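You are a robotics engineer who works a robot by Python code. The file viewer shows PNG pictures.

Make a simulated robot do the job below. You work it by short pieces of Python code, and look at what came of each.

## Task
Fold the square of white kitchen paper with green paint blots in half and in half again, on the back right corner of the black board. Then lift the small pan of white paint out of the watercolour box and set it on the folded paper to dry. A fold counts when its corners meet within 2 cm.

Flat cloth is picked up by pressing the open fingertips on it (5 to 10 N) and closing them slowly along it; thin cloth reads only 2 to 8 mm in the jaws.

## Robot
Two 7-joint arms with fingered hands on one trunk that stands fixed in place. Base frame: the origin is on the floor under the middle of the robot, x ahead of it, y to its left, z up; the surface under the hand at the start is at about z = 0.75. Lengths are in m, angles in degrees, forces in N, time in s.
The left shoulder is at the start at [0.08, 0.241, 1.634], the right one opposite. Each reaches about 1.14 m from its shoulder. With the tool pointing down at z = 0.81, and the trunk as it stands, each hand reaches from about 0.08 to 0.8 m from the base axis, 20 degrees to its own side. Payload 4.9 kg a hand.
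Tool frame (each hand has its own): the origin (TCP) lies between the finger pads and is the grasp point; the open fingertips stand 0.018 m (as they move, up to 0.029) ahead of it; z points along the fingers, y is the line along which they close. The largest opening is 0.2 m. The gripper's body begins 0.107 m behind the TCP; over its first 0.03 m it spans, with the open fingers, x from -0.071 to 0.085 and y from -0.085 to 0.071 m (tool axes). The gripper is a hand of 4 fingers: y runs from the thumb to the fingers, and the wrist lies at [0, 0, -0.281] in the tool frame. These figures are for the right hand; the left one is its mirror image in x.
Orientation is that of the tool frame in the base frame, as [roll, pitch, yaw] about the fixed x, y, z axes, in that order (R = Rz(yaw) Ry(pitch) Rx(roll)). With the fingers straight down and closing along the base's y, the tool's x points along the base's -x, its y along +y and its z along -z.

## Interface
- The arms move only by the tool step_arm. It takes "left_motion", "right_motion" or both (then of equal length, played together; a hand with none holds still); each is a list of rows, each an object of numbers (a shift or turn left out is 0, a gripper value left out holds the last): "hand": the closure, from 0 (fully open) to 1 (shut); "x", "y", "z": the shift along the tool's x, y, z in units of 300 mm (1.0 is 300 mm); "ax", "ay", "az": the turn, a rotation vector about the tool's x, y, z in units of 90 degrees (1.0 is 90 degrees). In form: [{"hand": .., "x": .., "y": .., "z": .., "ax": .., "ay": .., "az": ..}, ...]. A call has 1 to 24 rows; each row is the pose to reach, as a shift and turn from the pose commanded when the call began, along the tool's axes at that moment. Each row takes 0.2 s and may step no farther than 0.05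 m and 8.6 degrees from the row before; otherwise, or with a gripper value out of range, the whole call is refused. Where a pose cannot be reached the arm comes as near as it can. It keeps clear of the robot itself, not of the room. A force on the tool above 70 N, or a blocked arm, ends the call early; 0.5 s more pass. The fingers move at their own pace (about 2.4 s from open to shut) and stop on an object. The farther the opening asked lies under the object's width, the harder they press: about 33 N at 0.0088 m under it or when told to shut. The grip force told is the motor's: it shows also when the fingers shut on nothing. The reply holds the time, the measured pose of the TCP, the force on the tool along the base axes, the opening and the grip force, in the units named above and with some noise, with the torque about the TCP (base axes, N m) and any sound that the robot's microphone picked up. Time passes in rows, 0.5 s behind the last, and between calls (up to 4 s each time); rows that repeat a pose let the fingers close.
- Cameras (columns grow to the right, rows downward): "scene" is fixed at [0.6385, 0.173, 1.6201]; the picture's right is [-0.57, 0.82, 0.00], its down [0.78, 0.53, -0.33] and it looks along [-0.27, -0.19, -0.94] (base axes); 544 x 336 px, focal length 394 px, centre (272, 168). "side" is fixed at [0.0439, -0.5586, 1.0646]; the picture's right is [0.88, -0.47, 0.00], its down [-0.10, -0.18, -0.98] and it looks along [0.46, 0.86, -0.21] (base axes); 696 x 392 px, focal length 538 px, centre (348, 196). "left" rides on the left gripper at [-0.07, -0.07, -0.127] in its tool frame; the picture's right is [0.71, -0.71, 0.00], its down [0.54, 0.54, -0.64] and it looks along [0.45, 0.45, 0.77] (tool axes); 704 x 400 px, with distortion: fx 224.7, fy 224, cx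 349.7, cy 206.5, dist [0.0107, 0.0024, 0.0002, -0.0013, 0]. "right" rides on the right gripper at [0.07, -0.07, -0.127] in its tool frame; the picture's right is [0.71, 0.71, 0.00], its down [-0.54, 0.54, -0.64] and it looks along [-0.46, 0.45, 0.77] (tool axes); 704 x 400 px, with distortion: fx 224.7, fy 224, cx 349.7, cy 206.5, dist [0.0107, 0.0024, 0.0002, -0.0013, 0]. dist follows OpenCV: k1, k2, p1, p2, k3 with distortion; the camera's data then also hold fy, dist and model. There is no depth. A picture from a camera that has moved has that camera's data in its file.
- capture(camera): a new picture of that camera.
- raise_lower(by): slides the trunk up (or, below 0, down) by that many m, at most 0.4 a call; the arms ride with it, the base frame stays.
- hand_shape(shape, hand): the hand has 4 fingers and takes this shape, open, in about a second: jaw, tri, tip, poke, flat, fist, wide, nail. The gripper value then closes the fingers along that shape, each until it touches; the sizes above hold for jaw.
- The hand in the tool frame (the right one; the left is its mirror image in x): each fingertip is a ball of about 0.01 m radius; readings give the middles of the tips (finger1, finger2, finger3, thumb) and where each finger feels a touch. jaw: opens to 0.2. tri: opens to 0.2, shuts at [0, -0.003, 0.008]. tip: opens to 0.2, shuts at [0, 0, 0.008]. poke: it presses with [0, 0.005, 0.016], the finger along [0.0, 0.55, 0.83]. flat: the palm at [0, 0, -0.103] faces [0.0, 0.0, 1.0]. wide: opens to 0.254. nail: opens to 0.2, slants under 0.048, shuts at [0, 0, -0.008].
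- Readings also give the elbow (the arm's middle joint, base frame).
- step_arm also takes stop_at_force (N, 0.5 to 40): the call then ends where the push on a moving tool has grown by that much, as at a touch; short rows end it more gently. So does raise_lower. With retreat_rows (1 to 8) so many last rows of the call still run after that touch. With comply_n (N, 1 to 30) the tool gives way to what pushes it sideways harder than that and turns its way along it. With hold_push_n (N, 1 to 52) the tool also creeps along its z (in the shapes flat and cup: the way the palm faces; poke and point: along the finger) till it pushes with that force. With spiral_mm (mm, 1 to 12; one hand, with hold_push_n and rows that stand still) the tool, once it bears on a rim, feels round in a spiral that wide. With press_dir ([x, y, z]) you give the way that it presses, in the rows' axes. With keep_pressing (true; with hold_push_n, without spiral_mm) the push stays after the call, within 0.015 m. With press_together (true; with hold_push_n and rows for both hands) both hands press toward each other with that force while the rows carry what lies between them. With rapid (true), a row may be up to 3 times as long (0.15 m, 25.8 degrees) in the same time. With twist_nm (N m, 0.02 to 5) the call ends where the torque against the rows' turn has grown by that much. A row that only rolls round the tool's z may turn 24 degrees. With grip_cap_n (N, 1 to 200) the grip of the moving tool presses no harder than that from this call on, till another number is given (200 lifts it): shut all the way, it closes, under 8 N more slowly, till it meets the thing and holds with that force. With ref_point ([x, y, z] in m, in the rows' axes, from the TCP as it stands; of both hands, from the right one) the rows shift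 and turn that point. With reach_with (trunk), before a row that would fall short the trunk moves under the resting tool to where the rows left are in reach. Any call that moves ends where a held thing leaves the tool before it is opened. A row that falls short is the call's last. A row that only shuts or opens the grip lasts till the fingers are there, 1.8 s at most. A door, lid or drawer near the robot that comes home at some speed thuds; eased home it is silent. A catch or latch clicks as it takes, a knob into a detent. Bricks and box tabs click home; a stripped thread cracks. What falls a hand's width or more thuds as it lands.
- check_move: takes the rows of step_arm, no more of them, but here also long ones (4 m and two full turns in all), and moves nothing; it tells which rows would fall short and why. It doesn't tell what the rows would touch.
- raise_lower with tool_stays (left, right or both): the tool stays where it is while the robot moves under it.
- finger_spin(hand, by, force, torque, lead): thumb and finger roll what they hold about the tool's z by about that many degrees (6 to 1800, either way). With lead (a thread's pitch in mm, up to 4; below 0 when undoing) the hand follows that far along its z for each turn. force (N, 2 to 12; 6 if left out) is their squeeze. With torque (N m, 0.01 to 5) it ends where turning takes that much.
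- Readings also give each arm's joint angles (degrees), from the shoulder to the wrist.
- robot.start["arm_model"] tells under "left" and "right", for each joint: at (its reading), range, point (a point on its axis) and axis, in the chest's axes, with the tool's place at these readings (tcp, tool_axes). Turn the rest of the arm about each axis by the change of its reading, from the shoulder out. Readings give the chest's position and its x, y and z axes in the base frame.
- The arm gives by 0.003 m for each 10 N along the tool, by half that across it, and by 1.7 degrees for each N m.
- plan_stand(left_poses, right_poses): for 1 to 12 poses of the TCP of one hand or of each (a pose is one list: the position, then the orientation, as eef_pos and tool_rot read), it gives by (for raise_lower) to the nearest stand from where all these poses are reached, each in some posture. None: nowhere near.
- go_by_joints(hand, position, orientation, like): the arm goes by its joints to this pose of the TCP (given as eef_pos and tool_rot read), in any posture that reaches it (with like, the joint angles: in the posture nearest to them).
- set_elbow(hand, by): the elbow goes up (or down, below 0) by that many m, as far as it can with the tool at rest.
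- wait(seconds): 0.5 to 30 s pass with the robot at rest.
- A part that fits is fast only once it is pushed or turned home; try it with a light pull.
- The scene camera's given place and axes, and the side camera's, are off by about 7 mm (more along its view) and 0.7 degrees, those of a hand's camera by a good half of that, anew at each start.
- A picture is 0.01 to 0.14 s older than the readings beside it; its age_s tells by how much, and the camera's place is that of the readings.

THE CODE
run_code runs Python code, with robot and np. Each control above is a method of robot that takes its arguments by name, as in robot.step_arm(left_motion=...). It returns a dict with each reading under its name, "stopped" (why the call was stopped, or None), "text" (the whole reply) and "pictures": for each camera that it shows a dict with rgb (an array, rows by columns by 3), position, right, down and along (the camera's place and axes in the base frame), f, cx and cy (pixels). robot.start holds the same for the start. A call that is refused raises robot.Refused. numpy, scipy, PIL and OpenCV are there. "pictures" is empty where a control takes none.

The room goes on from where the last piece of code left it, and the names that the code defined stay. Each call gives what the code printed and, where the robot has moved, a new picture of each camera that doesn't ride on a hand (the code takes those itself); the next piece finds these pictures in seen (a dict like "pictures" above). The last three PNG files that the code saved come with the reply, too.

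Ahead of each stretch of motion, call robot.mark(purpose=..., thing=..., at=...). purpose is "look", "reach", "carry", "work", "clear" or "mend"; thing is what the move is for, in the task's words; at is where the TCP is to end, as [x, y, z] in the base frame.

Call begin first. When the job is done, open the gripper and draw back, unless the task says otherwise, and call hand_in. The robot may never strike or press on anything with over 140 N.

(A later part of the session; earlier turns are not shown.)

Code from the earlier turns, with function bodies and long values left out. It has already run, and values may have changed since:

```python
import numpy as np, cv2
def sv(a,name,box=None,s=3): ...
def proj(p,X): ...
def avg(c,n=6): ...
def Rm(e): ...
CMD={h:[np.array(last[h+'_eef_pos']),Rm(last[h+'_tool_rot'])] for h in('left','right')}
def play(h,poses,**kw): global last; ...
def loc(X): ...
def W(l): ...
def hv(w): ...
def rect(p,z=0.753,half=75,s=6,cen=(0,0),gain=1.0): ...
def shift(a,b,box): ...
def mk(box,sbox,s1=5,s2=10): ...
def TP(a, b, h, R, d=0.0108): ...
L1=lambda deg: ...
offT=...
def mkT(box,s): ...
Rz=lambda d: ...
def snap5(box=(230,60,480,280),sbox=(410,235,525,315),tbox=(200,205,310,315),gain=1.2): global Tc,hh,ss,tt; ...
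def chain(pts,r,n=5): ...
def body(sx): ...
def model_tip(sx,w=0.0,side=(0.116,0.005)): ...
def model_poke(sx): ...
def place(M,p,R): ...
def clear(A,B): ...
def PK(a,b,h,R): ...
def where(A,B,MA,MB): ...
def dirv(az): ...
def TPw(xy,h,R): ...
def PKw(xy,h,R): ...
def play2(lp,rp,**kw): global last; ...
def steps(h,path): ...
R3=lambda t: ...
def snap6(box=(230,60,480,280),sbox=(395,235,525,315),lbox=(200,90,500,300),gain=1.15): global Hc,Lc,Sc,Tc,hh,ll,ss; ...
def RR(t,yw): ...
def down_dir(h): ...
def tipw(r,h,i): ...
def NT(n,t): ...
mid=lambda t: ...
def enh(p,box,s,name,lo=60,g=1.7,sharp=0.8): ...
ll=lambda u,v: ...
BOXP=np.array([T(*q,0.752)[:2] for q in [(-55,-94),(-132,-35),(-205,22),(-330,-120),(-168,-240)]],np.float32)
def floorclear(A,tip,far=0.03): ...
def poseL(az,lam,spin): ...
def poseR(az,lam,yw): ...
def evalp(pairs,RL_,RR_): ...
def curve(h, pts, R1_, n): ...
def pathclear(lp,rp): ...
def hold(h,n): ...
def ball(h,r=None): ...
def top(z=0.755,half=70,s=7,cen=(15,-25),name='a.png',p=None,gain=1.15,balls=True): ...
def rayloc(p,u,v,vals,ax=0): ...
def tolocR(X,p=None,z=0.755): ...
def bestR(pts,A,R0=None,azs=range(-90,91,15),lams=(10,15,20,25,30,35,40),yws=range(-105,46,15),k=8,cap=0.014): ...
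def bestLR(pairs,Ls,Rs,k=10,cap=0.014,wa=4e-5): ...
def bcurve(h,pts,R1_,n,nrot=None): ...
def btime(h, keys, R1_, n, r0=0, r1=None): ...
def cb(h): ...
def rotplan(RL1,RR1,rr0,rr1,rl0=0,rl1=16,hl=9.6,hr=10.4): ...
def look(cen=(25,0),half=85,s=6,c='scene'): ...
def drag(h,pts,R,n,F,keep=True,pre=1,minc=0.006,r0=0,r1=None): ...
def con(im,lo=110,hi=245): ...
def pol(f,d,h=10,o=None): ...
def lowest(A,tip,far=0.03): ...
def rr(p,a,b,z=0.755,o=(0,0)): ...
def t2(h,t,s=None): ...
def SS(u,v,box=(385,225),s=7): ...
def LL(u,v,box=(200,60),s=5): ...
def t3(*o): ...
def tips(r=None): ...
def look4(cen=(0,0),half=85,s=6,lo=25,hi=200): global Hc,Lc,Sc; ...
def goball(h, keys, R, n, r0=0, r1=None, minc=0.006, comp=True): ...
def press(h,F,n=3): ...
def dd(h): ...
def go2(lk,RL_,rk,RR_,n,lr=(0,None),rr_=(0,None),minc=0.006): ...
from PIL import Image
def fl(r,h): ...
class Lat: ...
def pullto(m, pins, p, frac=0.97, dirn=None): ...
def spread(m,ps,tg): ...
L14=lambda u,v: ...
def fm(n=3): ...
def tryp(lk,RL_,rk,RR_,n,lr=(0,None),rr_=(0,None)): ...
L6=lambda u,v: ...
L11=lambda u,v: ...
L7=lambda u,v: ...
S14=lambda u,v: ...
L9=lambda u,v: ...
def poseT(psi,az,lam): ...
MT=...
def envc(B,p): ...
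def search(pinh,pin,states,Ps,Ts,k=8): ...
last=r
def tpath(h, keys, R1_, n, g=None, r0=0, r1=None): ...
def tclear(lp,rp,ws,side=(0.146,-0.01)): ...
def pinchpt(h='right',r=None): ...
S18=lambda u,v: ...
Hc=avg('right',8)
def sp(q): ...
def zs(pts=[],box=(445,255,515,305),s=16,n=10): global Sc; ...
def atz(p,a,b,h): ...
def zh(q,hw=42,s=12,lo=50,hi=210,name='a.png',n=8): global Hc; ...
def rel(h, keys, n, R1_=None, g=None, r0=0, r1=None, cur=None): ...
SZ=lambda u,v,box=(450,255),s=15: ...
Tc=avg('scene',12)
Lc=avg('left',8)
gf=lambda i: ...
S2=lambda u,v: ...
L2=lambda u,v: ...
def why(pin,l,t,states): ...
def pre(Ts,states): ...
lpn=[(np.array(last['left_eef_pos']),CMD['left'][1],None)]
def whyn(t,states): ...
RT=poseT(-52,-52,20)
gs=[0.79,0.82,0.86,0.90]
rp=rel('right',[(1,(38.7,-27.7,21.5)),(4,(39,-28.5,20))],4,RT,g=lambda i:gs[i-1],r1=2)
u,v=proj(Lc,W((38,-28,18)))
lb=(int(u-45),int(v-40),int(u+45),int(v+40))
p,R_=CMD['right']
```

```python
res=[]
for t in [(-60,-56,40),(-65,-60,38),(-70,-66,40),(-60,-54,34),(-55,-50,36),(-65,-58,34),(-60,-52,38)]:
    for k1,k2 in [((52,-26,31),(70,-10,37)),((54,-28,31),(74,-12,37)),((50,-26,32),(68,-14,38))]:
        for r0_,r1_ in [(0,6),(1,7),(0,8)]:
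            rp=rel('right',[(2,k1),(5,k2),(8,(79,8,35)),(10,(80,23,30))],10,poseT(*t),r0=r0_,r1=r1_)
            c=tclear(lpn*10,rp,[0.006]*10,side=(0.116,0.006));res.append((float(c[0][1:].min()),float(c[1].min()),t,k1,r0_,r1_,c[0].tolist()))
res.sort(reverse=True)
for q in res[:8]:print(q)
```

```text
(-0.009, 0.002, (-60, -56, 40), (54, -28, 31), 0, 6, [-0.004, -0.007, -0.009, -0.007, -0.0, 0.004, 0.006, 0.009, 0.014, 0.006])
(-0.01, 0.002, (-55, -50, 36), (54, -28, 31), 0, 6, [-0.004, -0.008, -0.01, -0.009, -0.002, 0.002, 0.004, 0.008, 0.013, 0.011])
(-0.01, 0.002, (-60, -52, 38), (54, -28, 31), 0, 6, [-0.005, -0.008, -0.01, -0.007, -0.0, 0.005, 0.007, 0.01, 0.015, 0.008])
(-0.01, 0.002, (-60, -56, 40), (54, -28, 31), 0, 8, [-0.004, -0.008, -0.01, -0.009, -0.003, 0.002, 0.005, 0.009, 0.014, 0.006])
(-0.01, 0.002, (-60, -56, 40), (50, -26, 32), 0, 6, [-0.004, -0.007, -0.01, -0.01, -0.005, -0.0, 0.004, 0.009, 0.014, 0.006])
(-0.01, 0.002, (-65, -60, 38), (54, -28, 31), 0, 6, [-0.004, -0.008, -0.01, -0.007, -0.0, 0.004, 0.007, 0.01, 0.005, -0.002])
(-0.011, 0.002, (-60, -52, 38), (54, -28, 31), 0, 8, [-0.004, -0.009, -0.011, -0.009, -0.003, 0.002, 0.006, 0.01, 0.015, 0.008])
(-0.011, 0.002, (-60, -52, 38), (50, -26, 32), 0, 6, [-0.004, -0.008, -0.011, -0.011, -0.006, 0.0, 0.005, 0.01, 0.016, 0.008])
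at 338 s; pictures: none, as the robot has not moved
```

```python
print(tclear(lpn,[(np.array(last['right_eef_pos']),CMD['right'][1],None)],[0.006],side=(0.116,0.006)))
res=[]
for t in [(-60,-56,40),(-55,-50,40),(-55,-50,44),(-60,-54,44)]:
    for k0 in [(43,-29,26),(44,-31,26),(42,-28,27)]:
      for k1,k2 in [((56,-29,31),(72,-14,35)),((58,-32,29),(75,-15,34)),((55,-26,30),(70,-12,34))]:
        for r0_,r1_ in [(0,3),(0,4),(0,5)]:
            rp=rel('right',[(2,k0),(4,k1),(7,k2),(9,(79,6,35)),(11,(80,23,31))],11,poseT(*t),r0=r0_,r1=r1_)
            if steps('right',rp)[1]>8.4: continue
            c=tclear(lpn*11,rp,[0.006]*11,side=(0.116,0.006));res.append((float(c[0][1:].min()),float(c[1].min()),t,k0,k1,k2,r1_,c[0].tolist()))
res.sort(reverse=True)
for q in res[:8]:print(q)
```

```text
(array([0.002]), array([-0.005]))
(0.001, -0.003, (-55, -50, 40), (44, -31, 26), (58, -32, 29), (75, -15, 34), 3, [-0.0, 0.001, 0.006, 0.005, 0.002, 0.001, 0.003, 0.005, 0.008, 0.013, 0.011])
(0.001, -0.003, (-60, -54, 44), (44, -31, 26), (58, -32, 29), (75, -15, 34), 4, [-0.0, 0.001, 0.005, 0.007, 0.005, 0.005, 0.006, 0.007, 0.01, 0.014, 0.008])
(0.001, -0.004, (-60, -54, 44), (44, -31, 26), (56, -29, 31), (72, -14, 35), 4, [-0.0, 0.001, 0.003, 0.004, 0.002, 0.001, 0.003, 0.006, 0.01, 0.015, 0.008])
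(0.001, -0.004, (-60, -56, 40), (44, -31, 26), (58, -32, 29), (75, -15, 34), 3, [-0.0, 0.001, 0.006, 0.005, 0.003, 0.002, 0.003, 0.005, 0.008, 0.013, 0.006])
(0.001, -0.005, (-55, -50, 44), (44, -31, 26), (58, -32, 29), (75, -15, 34), 4, [-0.0, 0.001, 0.005, 0.007, 0.005, 0.004, 0.006, 0.006, 0.009, 0.013, 0.012])
(0.001, -0.005, (-55, -50, 44), (44, -31, 26), (56, -29, 31), (72, -14, 35), 4, [0.0, 0.001, 0.003, 0.004, 0.001, 0.001, 0.002, 0.005, 0.009, 0.014, 0.012])
(-0.0, -0.003, (-55, -50, 40), (43, -29, 26), (58, -32, 29), (75, -15, 34), 3, [-0.001, -0.0, 0.004, 0.005, 0.002, 0.001, 0.003, 0.005, 0.008, 0.013, 0.011])
(0.0, -0.004, (-55, -50, 40), (44, -31, 26), (58, -32, 29), (75, -15, 34), 5, [0.0, 0.0, 0.001, 0.003, 0.002, 0.001, 0.003, 0.005, 0.008, 0.013, 0.011])
at 338 s; pictures: none, as the robot has not moved
```

```python
print([np.round(loc(tipw(last,'right',i)),1) for i in (0,2)])
res=[]
for t in [(-60,-54,44),(-60,-52,44),(-55,-48,44)]:
    for k0 in [(44,-31,27),(45,-32,28)]:
      for k1,k2 in [((56,-30,35),(72,-14,42)),((54,-29,36),(70,-13,43)),((56,-29,33),(72,-12,40))]:
            rp=rel('right',[(2,k0),(4,k1),(7,k2),(9,(79,6,40)),(11,(80,23,31))],11,poseT(*t),r0=0,r1=4)
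            if steps('right',rp)[1]>8.4: continue
            c=tclear(lpn*11,rp,[0.006]*11,side=(0.116,0.006));res.append((float(c[0][2:].min()),t,k0,k1,k2,c[0].tolist(),c[1].tolist()))
res.sort(reverse=True)
for q in res[:6]:print(q)
```

```text
[array([133.3,  42.5,  20.6]), array([-49.8, -99.5,  19.6])]
(-0.001, (-55, -48, 44), (45, -32, 28), (56, -29, 33), (72, -12, 40), [-0.0, 0.001, 0.003, 0.003, 0.0, -0.001, 0.0, 0.004, 0.009, 0.014, 0.012], [0.002, 0.002, 0.002, 0.002, 0.002, 0.002, 0.002, 0.002, -0.001, -0.005, -0.007])
(-0.001, (-55, -48, 44), (45, -32, 28), (56, -30, 35), (72, -14, 42), [-0.0, 0.001, 0.003, 0.004, 0.0, -0.001, 0.0, 0.003, 0.009, 0.015, 0.012], [0.002, 0.002, 0.002, 0.002, 0.002, 0.002, 0.002, 0.002, -0.001, -0.006, -0.007])
(-0.001, (-55, -48, 44), (44, -31, 27), (56, -29, 33), (72, -12, 40), [-0.0, 0.0, 0.002, 0.003, 0.0, -0.001, 0.0, 0.004, 0.009, 0.014, 0.012], [0.002, 0.002, 0.002, 0.002, 0.002, 0.002, 0.002, 0.002, -0.001, -0.005, -0.007])
(-0.001, (-55, -48, 44), (44, -31, 27), (56, -30, 35), (72, -14, 42), [-0.0, 0.0, 0.003, 0.004, 0.0, -0.001, 0.0, 0.003, 0.009, 0.015, 0.012], [0.002, 0.002, 0.002, 0.002, 0.002, 0.002, 0.002, 0.002, -0.001, -0.006, -0.007])
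(-0.001, (-60, -52, 44), (45, -32, 28), (56, -29, 33), (72, -12, 40), [-0.001, 0.001, 0.002, 0.003, 0.001, -0.001, 0.001, 0.005, 0.01, 0.015, 0.009], [-0.002, 0.002, 0.002, 0.002, 0.002, 0.002, 0.002, 0.002, 0.002, 0.002, 0.001])
(-0.001, (-60, -52, 44), (45, -32, 28), (56, -30, 35), (72, -14, 42), [-0.001, 0.001, 0.003, 0.004, 0.001, -0.001, 0.001, 0.004, 0.01, 0.015, 0.009], [-0.002, 0.002, 0.002, 0.002, 0.002, 0.002, 0.002, 0.002, 0.002, 0.002, 0.001])
at 338 s; pictures: none, as the robot has not moved
```

```python
RT=poseT(-60,-53,44)
rp=rel('right',[(1,(42.5,-29.5,26)),(2,(46,-32,29)),(4,(59,-31,35)),(7,(76,-14,40)),(9,(81,6,39)),(11,(80,23,31))],11,RT,r0=0,r1=4)
c=tclear(lpn*11,rp,[0.006]*11,side=(0.116,0.006));print(c,steps('right',rp))
robot.mark(purpose='work',thing='kitchen paper',at=[float(x) for x in TP(80,23,31,RT)])
r=play('right',rp[:7])
print(pinchpt(),[np.round(loc(tipw(last,'right',i)),1) for i in (1,3)],ball('left'),last['left_ft_force'])
look((50,-10),55,9);zs([pinchpt()],box=(450,250,525,300),s=15,n=4)
```

```text
(array([-0.001,  0.001,  0.003,  0.006,  0.003,  0.003,  0.005,  0.008,
        0.012,  0.016,  0.008]), array([-0.002,  0.002,  0.002,  0.002,  0.002,  0.002,  0.002,  0.002,
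        0.002,  0.002,  0.002])) (np.float64(0.011), np.float64(7.0))
t 339.4 stopped stopped in row 4 (right hand): the held thing left the tool; the commanded pose is now the measured one | pos [0.5943, 0.0409, 0.7838] rot [-149.9, 1.4, -4.2] F [0.3, 0.6, 0.6] w 0.0109 gf 0.1
[ 43.4 -28.9  25.3] [array([ 51. , -40. ,  17.2]), array([ 35.8, -17.7,  33.4])] [41.2125  7.9211  9.41  ] [0.1, 1.1, 6.4]
at 340 s; pictures: scene, side, a.png, c.png, b.png
```

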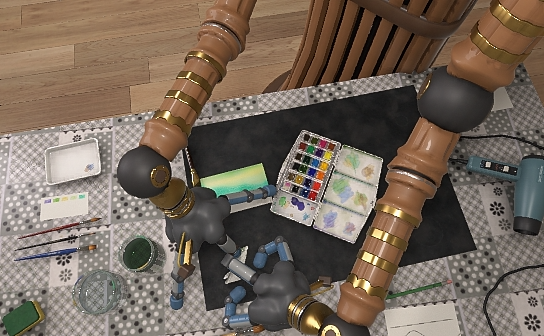

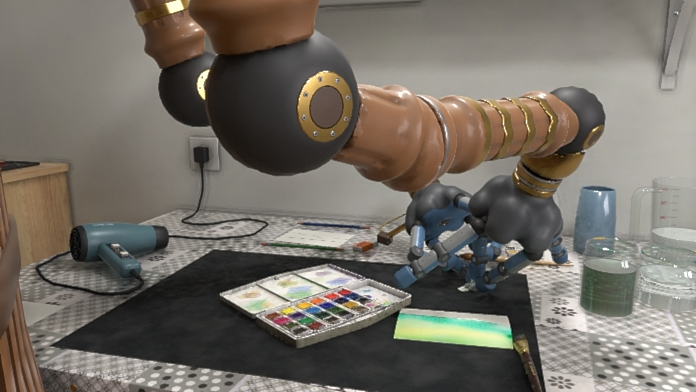

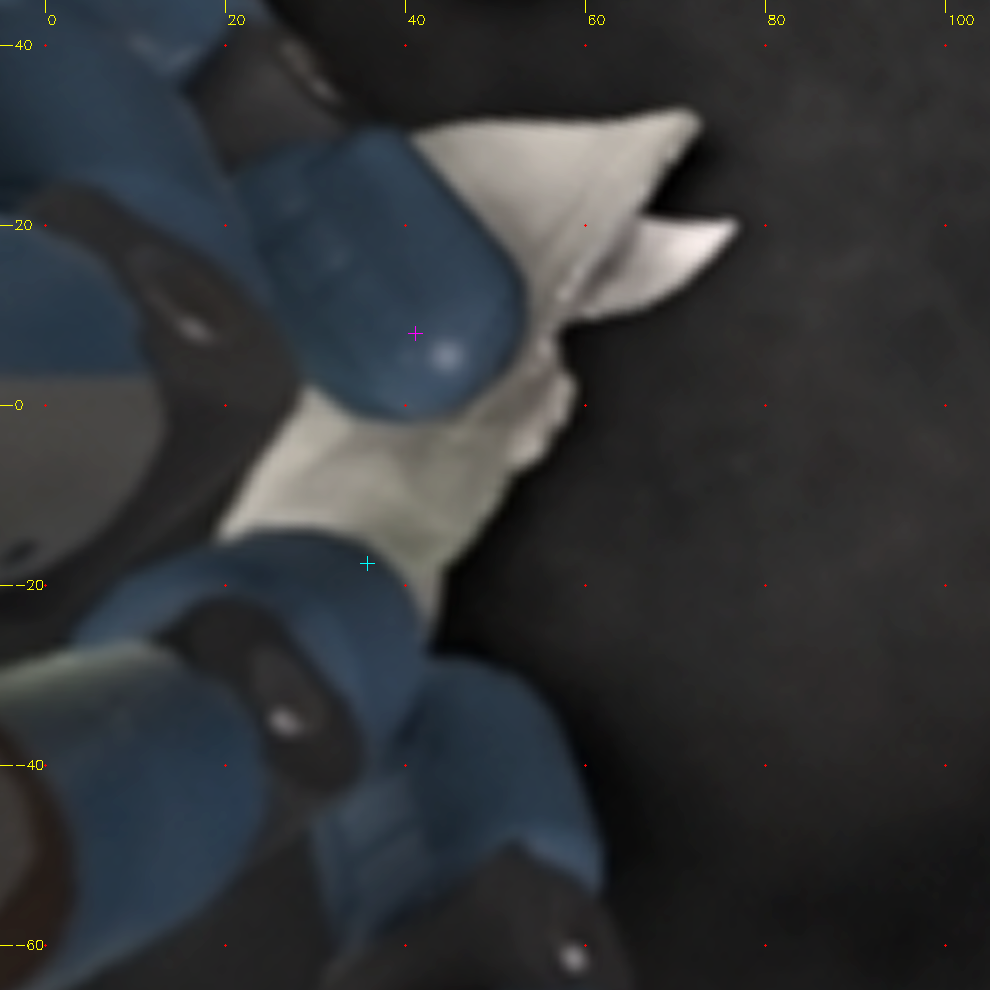

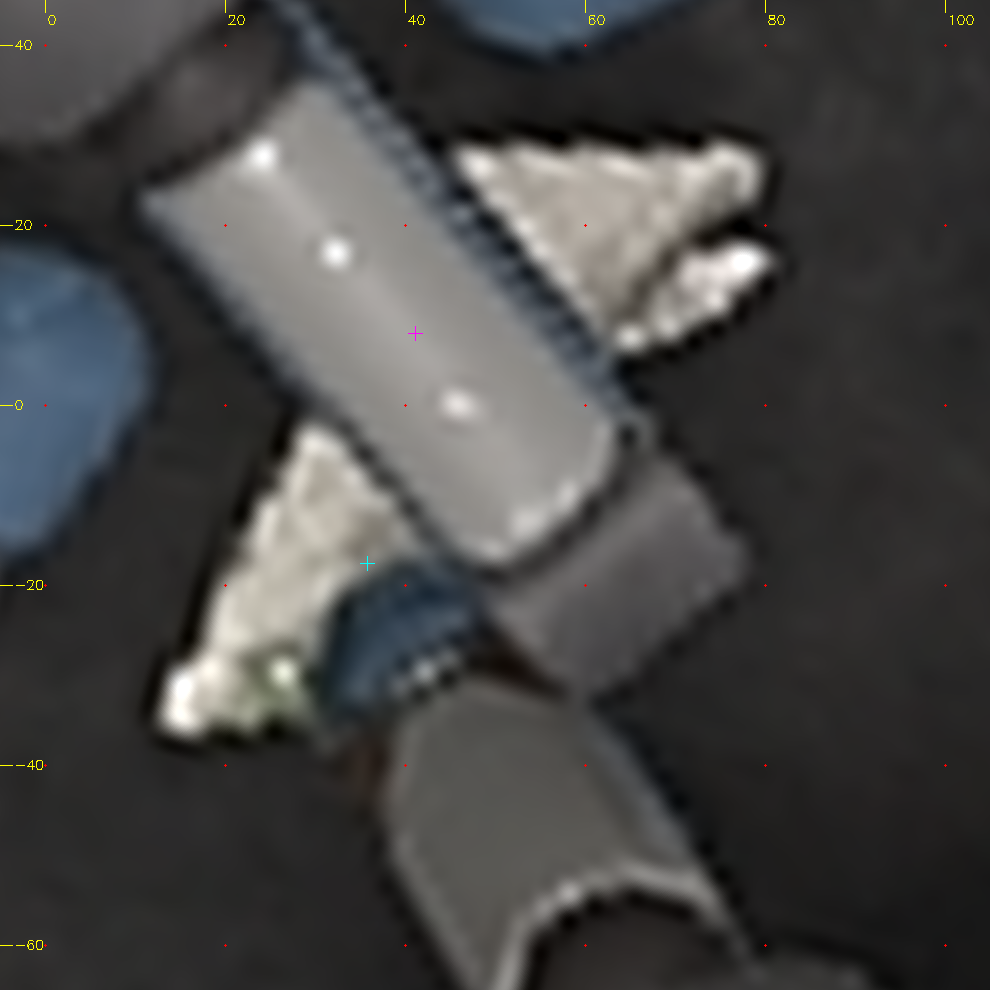

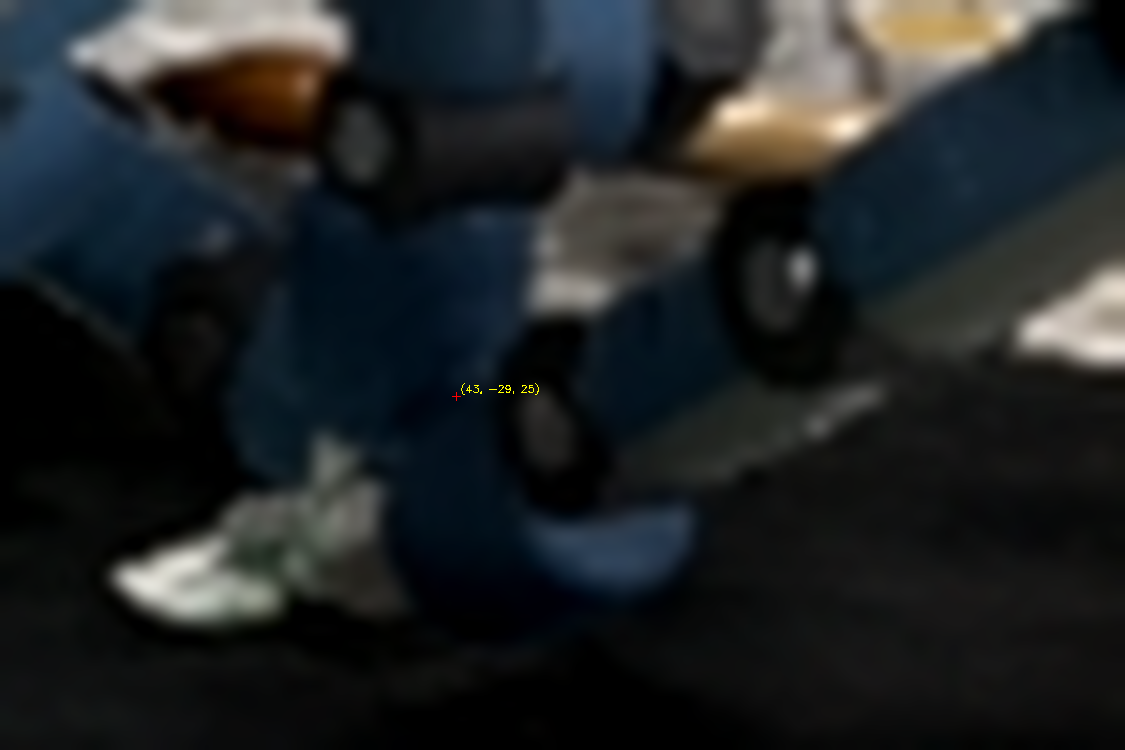

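```python
print(last['text'][last['text'].find('right_eef_pos'):][:500])
u,v=proj(Lc,W((38,-28,18)));lb=(int(u-45),int(v-40),int(u+45),int(v+40))
im=cv2.resize(con(Lc['rgb'],5,220)[lb[1]:lb[3],lb[0]:lb[2]],None,fx=11,fy=11,interpolation=cv2.INTER_CUBIC)
for q in [tuple(pinchpt()),tuple(np.round(loc(tipw(last,'right',1)))),tuple(np.round(loc(tipw(last,'right',3)))),(11,-32,6)]:
    a,b=proj(Lc,W(q));c=(int((a-lb[0]+.5)*11),int((b-lb[1]+.5)*11));cv2.drawMarker(im,c,(255,0,0),0,10,1);cv2.putText(im,str([int(x) for x in q]),c,0,0.45,(255,255,0),1)
Image.fromarray(im).save('c.png')
zs([pinchpt(),loc(tipw(last,'right',1)),loc(tipw(last,'right',3))],box=(455,268,492,296),s=30,n=8)
zh((40,-28,18),36,13,lo=10,hi=200,n=4)
```

```text
right_eef_pos: [0.5943, 0.0409, 0.7838]
right_tool_rot: [-149.9, 1.4, -4.2]
right_ft_force: [0.3, 0.6, 0.6]
right_torque: [0.01, -0.06, -0.03]
right_grip_width: 0.0109
right_finger_force: 0.1
right_shape: tip
right_fingertips: [[0.1449, 0.0006, -0.0133], [0.0002, 0.0144, 0.0085], [-0.1452, 0.0006, -0.0117], [0.0003, -0.0171, 0.008]]
right_joint angles: [-35.9, 9.7, 24.4, 82.5, 25.4, -84.3, 105.1]
right_elbow: [0.182, -0.1891, 1.0605]
right joints allow a turn about the tool's z of: [70.0, -280.0
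at 340 s; pictures: c.png, b.png, a.png
```

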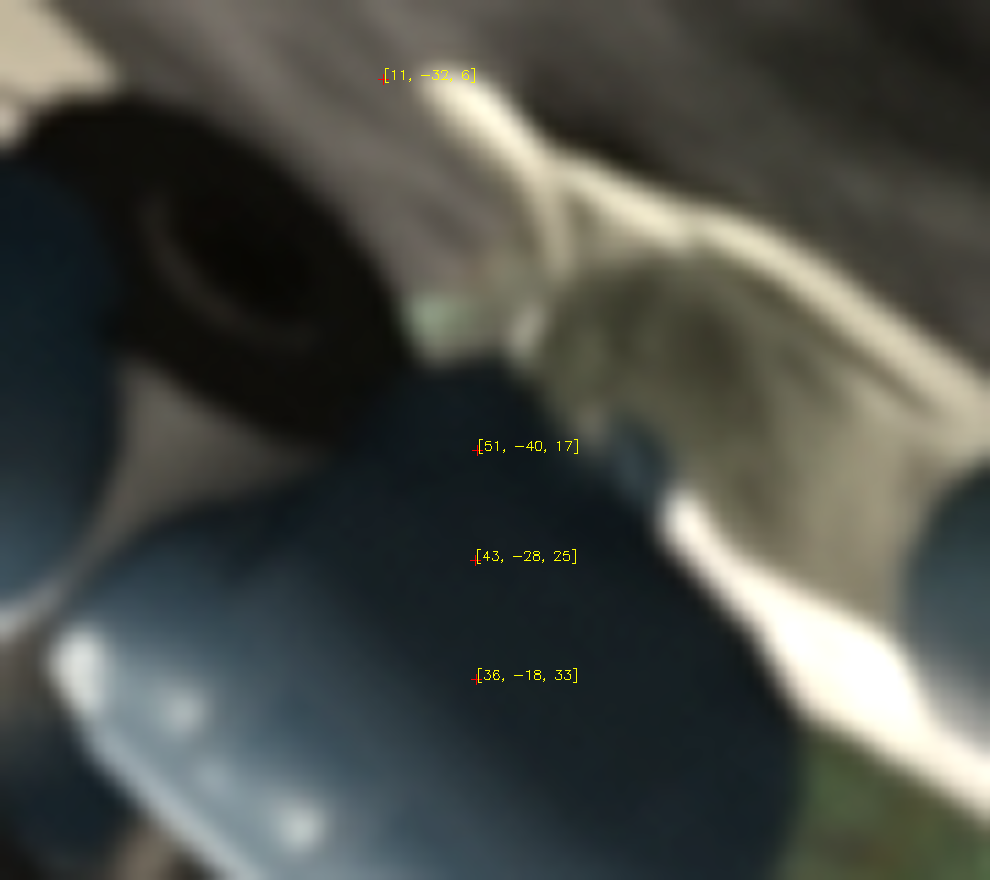

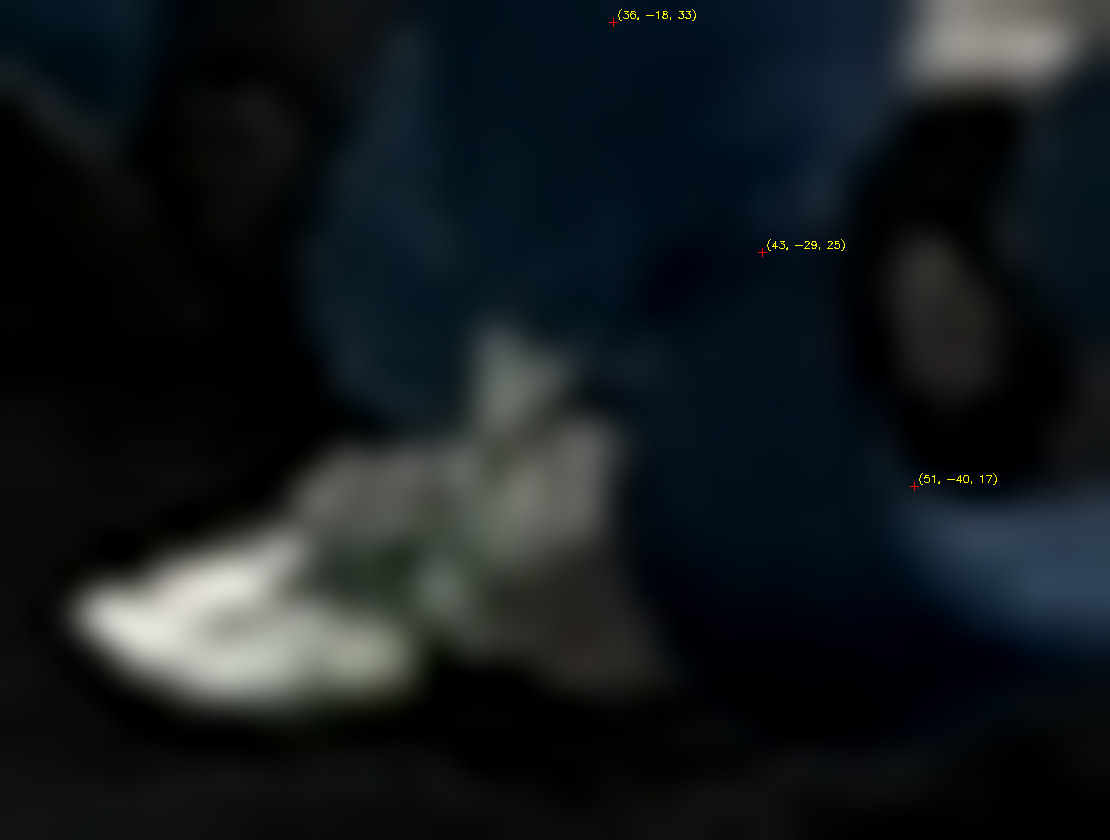

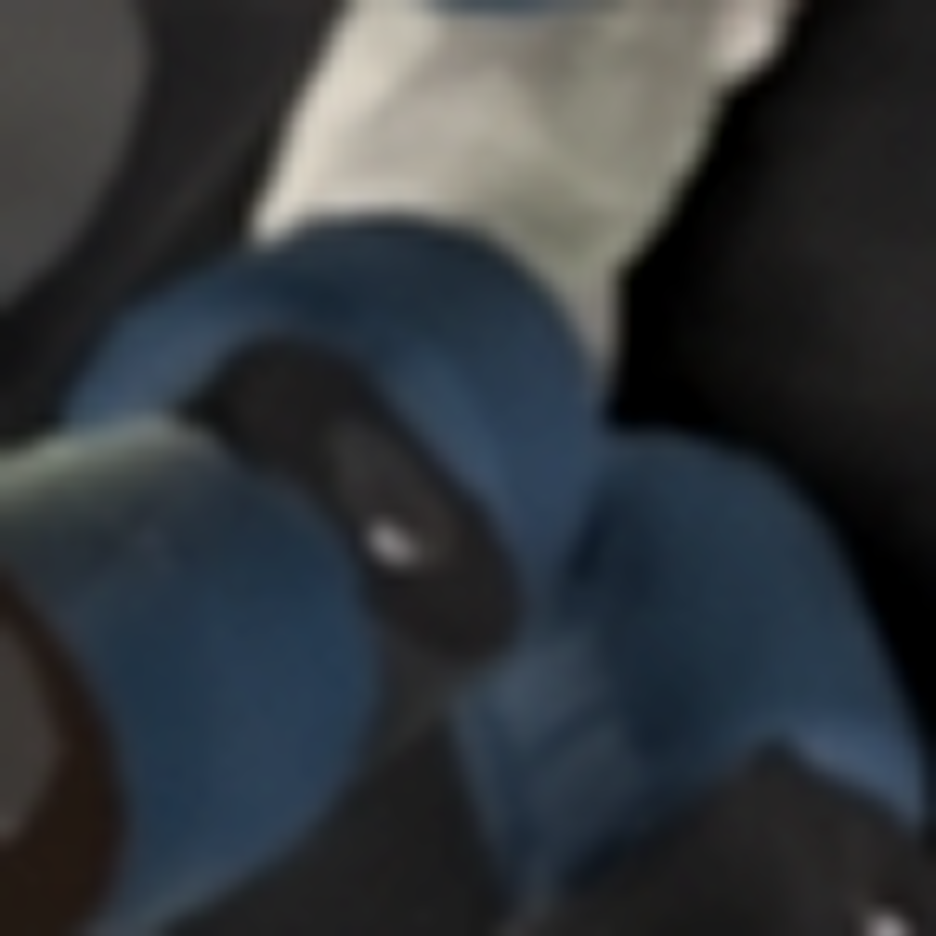

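```python
cur=loc(np.array(last['right_eef_pos'])+Rm(last['right_tool_rot'])@np.array([0,-0.001,0.011]));print(cur)
rp=rel('right',[(2,(47,-31,28)),(4,(58,-31,34))],4,RT,cur=cur,g=1.0,r1=3)
c=tclear(lpn*4,rp,[0.0]*4,side=(0.116,0.006));print(c,steps('right',rp))
r=play('right',rp)
print(pinchpt(),[np.round(loc(tipw(last,'right',i)),1) for i in (1,3)],ball('left'),last['left_ft_force'])
look((45,-15),50,10);zs([pinchpt()],box=(450,255,510,300),s=18,n=4)
```

```text
[ 42.515  -28.1508  22.7875]
(array([0.005, 0.008, 0.011, 0.011]), array([0.002, 0.002, 0.002, 0.002])) (np.float64(0.007), np.float64(5.5))
t 341.5 stopped None | pos [0.6042, 0.0259, 0.7921] rot [-136.1, 5.4, -7.2] F [-0.2, 0.3, -0.5] w 0.0 gf 5.8
[ 60.2 -34.4  31.9] [array([ 62.4, -39.3,  26.1]), array([ 58. , -29.5,  37.7])] [41.5365  7.5404  9.7091] [0.1, 0.2, 7.4]
at 355 s; pictures: scene, side, a.png, c.png, b.png
```

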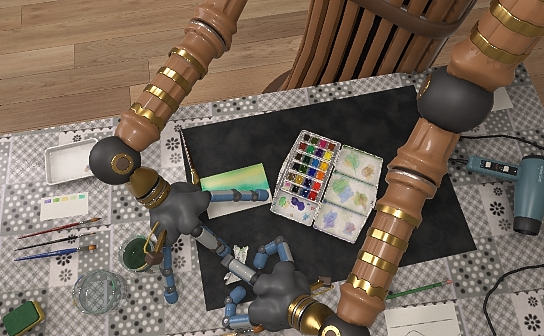

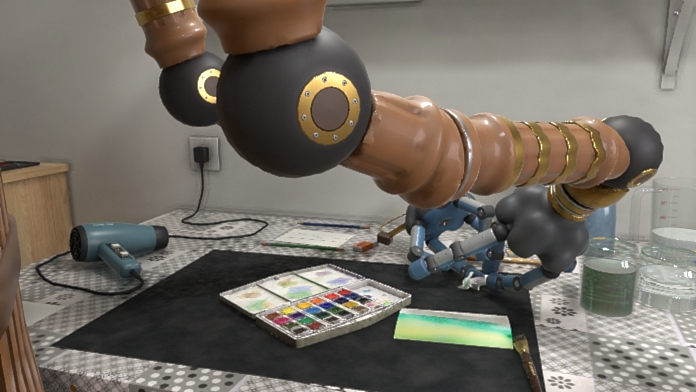

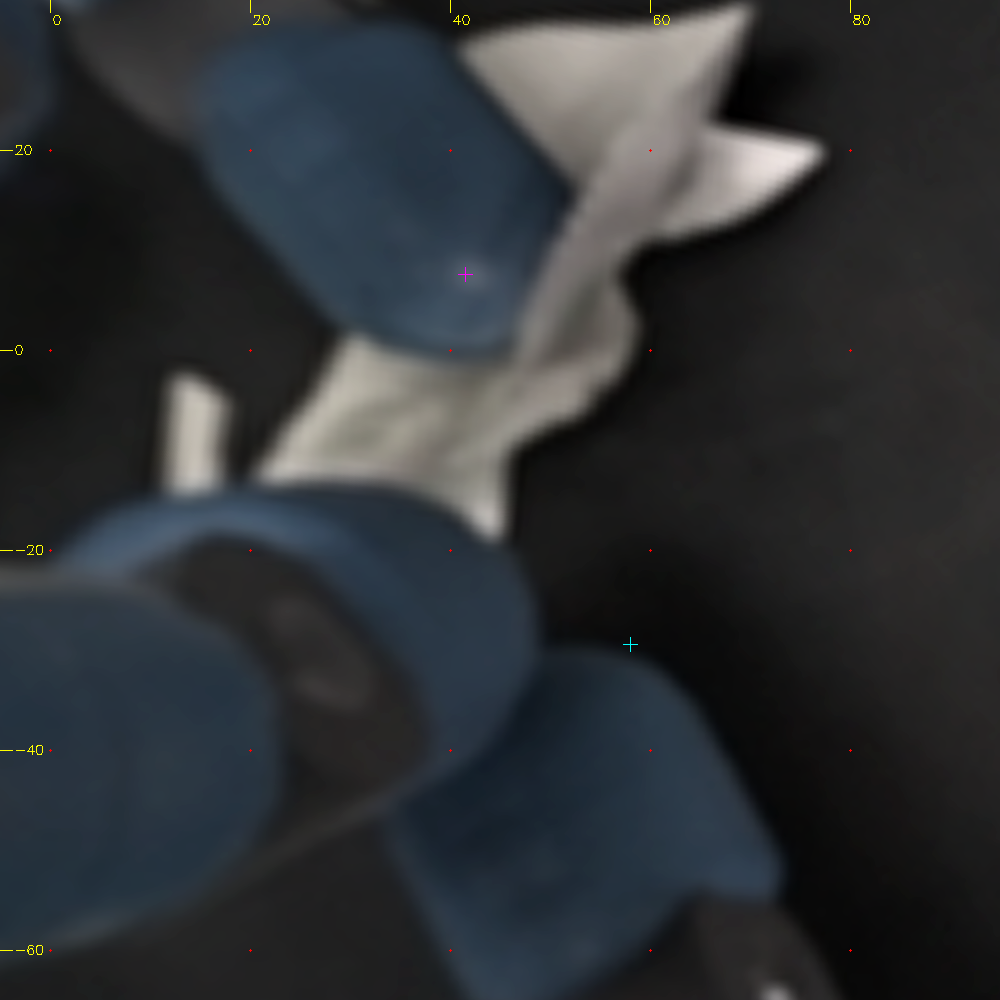

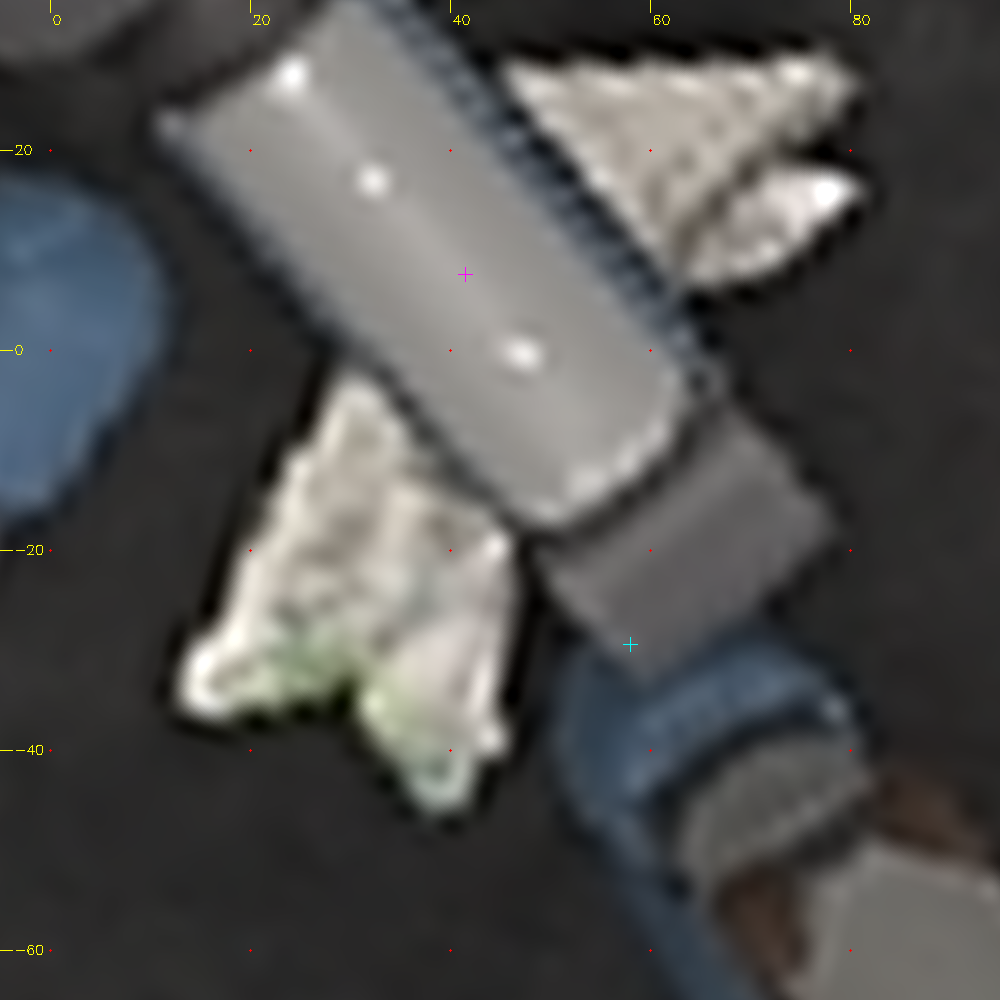

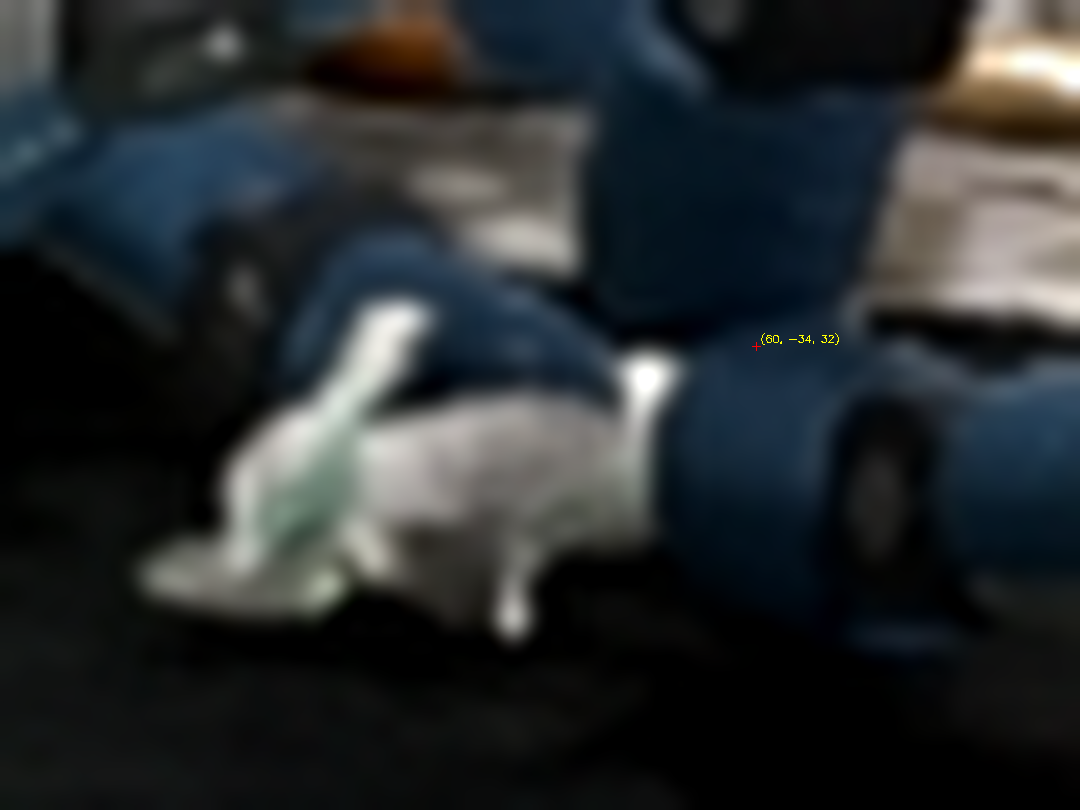

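```python
S3=lambda u,v:SZ(u,v,(450,255),18)
print('D',t3(rr(Hc,15,-3.5),S3(405,305)),t3(rr(Hc,12.5,-2.5),S3(375,303)),t3(rr(Hc,18,-5),S3(432,312)),'neck',t3(rr(Hc,14,-13.5),S3(350,385)))
print('C',t3(rr(Tc,45,-39,o=offT),S3(515,515)),t3(rr(Tc,39,-46,o=offT),S3(430,525)),'A',t2((70,34),(81,26.5)),'B',t2((77.5,20),(81.5,16)))
res=[]
for t in [(-45,-45,14),(-42,-42,14),(-40,-40,14),(-40,-44,14),(-45,-45,17),(-42,-42,17),(-38,-38,14),(-35,-35,14)]:
    R=poseT(*t);o=[]
    for q,w,sd in [((42,-35,38),0.03,(0.146,-0.01)),((37.5,-30.5,17),0.03,(0.146,-0.01)),((35,-28,15.5),0.006,(0.116,0.006))]:
        c=tclear(lpn,[(W(q)-R@np.array([0,0,0.008]),R,None)],[w],sd);o.append((float(c[0][0]),float(c[1][0])))
    p=W((35,-28,15.5))-R@np.array([0,0,0.008])
    print(t,o,np.round(loc(p+R@np.array([-.116,0,.006]))),np.round(loc(p+R@np.array([.116,0,.006]))))
print(np.round([loc(np.array([*b,0.752])) for b in BOXP]))
```

```text
D (array([32.5, -6.6, 23.7]), [0.0005, 0.0005]) (array([30. , -5.7, 23.4]), [0.0004, 0.0004]) (array([34.9, -7.9, 23.6]), [0.0004, 0.0004]) neck (array([ 27.8, -15. ,  18.9]), [0.0005, 0.0005])
C (array([ 41.9, -35.8,  15.2]), [0.0001, 0.0001]) (array([ 35.2, -42.5,  16.3]), [0.0008, 0.0008]) A (array([77.3, 28.8, 17.6]), [0.0002, 0.0002]) B (array([79.2, 18.2,  7.5]), [0.0006, 0.0006])
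(-45, -45, 14) [(0.009, 0.002), (0.005, 0.002), (0.009, 0.002)] [ -47. -110.   17.] [117.  54.  17.]
(-42, -42, 14) [(0.011, 0.002), (0.005, 0.002), (0.011, 0.002)] [ -42. -115.   17.] [113.  58.  17.]
(-40, -40, 14) [(0.012, 0.002), (0.005, 0.002), (0.01, 0.002)] [ -39. -117.   17.] [110.  61.  17.]
(-40, -44, 14) [(0.013, 0.002), (0.005, 0.002), (0.012, 0.002)] [ -39. -117.   15.] [110.  60.  19.]
(-45, -45, 17) [(0.009, 0.002), (0.007, 0.002), (0.009, 0.002)] [ -47. -110.   17.] [117.  54.  17.]
(-42, -42, 17) [(0.011, 0.002), (0.007, 0.002), (0.011, 0.002)] [ -42. -115.   17.] [113.  58.  17.]
(-38, -38, 14) [(0.013, 0.002), (0.005, 0.002), (0.01, 0.002)] [ -36. -120.   17.] [107.  63.  17.]
(-35, -35, 14) [(0.015, 0.002), (0.005, 0.002), (0.009, 0.002)] [ -31. -123.   17.] [102.  67.  17.]
[[ -55.  -94.    0.]
 [-132.  -35.    0.]
 [-205.   22.    0.]
 [-330. -120.    0.]
 [-168. -240.    0.]]
at 355 s; pictures: none, as the robot has not moved
```

```python
u,v=proj(Lc,W((32,-15,14)));lb=(int(u-45),int(v-40),int(u+45),int(v+40))
im=cv2.resize(con(Lc['rgb'],5,240)[lb[1]:lb[3],lb[0]:lb[2]],None,fx=11,fy=11,interpolation=cv2.INTER_CUBIC)
for q in [(32.5,-6.6,23.7),(28,-15,19),(12,-32,6),(35,-42.5,16),tuple(ball('left'))]:
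    a,b=proj(Lc,W(q));c=(int((a-lb[0]+.5)*11),int((b-lb[1]+.5)*11));cv2.drawMarker(im,c,(255,0,0),0,10,1);cv2.putText(im,str([int(x) for x in q]),c,0,0.45,(255,255,0),1)
Image.fromarray(im).save('c.png')
zh((35,-8,12),36,13,lo=60,hi=215,n=3)
Tc=avg('scene',8);im=rect(Tc,0.755,30,16,(30,-22),1.0);Image.fromarray(con(im,120,250)).save('b.png')
print(loc(np.array(Hc['position'])),loc(np.array(Lc['position'])))
```

```text
[153.7749 -27.8563 173.    ] [-106.461    77.0889   41.4   ]
at 363 s; pictures: c.png, a.png, b.png
```

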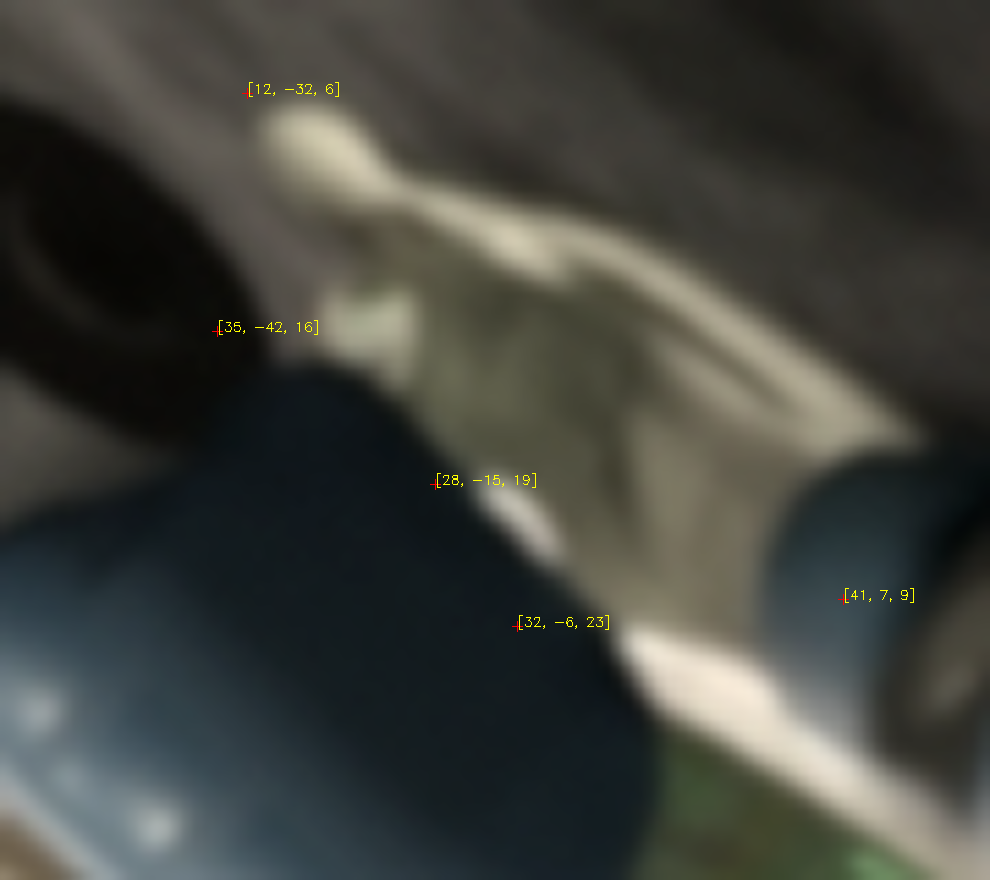

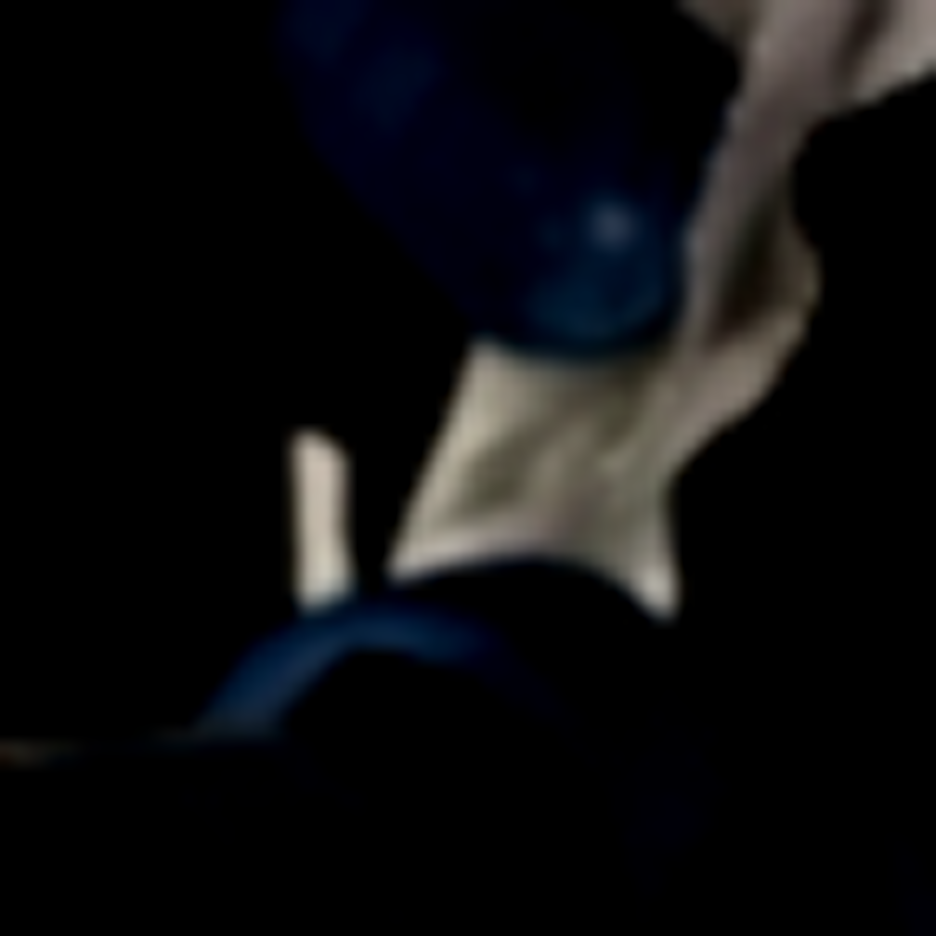

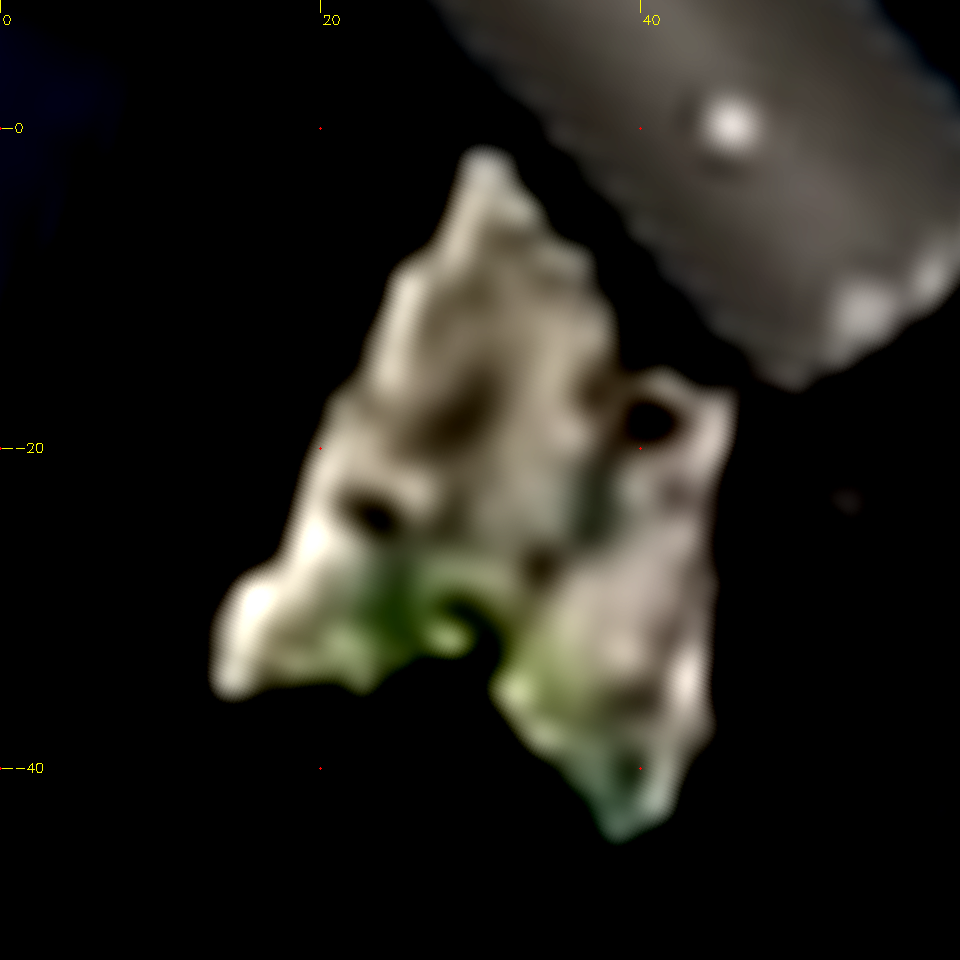

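```python
for t in [(-20,-20,18),(-25,-25,18),(-30,-30,18),(-35,-35,18),(-40,-40,18),(-30,-30,25),(-35,-35,25),(-30,-36,22),(-35,-40,22),(-40,-44,25),(-25,-32,22)]:
    R=poseT(*t);o=[]
    for q,w,sd in [((38,-22,38),0.016,(0.146,-0.01)),((31,-13,30),0.016,(0.146,-0.01)),((30,-12,20),0.016,(0.146,-0.01)),((30,-12,20),0.0,(0.116,0.006))]:
        c=tclear(lpn,[(W(q)-R@np.array([0,0,0.008]),R,None)],[w],sd);o.append((float(c[0][0]),float(c[1][0])))
    print(t,o)
MT[1,'p']=model_tip(1,0.016,(0.146,-0.01))
for t in [(-25,-25,18),(-35,-35,25)]: whyn(t,[((30,-12,20),'p'),((30,-12,20),'c')])
```

```text
(-20, -20, 18) [(-0.007, 0.002), (-0.013, 0.002), (-0.014, 0.002), (-0.015, 0.002)]
(-25, -25, 18) [(0.004, 0.002), (-0.003, 0.002), (-0.004, 0.002), (-0.011, 0.002)]
(-30, -30, 18) [(0.01, 0.002), (0.003, 0.002), (-0.002, 0.002), (-0.004, 0.002)]
(-35, -35, 18) [(0.008, 0.002), (0.003, 0.002), (-0.002, 0.002), (0.004, 0.002)]
(-40, -40, 18) [(0.005, 0.002), (0.003, 0.002), (-0.002, 0.002), (0.004, 0.002)]
(-30, -30, 25) [(0.007, 0.002), (0.005, 0.002), (0.002, 0.002), (-0.003, 0.002)]
(-35, -35, 25) [(0.006, 0.002), (0.005, 0.002), (0.002, 0.002), (0.004, 0.002)]
(-30, -36, 22) [(0.01, 0.002), (0.005, 0.002), (0.0, 0.002), (-0.003, 0.002)]
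(-35, -40, 22) [(0.008, 0.002), (0.004, 0.002), (-0.0, 0.002), (0.004, 0.002)]
(-40, -44, 25) [(0.005, 0.002), (0.005, 0.002), (0.001, 0.002), (0.005, 0.002)]
(-25, -32, 22) [(0.007, 0.002), (-0.001, 0.002), (-0.003, 0.002), (-0.012, 0.002)]
(-25, -25, 18) (30, -12, 20) p -1.2 [ 77. 109.  55.] [ 98. 106.  50.] env 14.7
(-25, -25, 18) (30, -12, 20) c -9.1 [72. 88. 44.] [83. 84. 37.] env 13.4
(-35, -35, 25) (30, -12, 20) p 2.2 [ 45.   4. 125.] [ 23.  -7. 127.] env 21.3
(-35, -35, 25) (30, -12, 20) c 1.2 [ 45.   4. 125.] [ 24.  -8. 126.] env 12.9
at 363 s; pictures: none, as the robot has not moved
```

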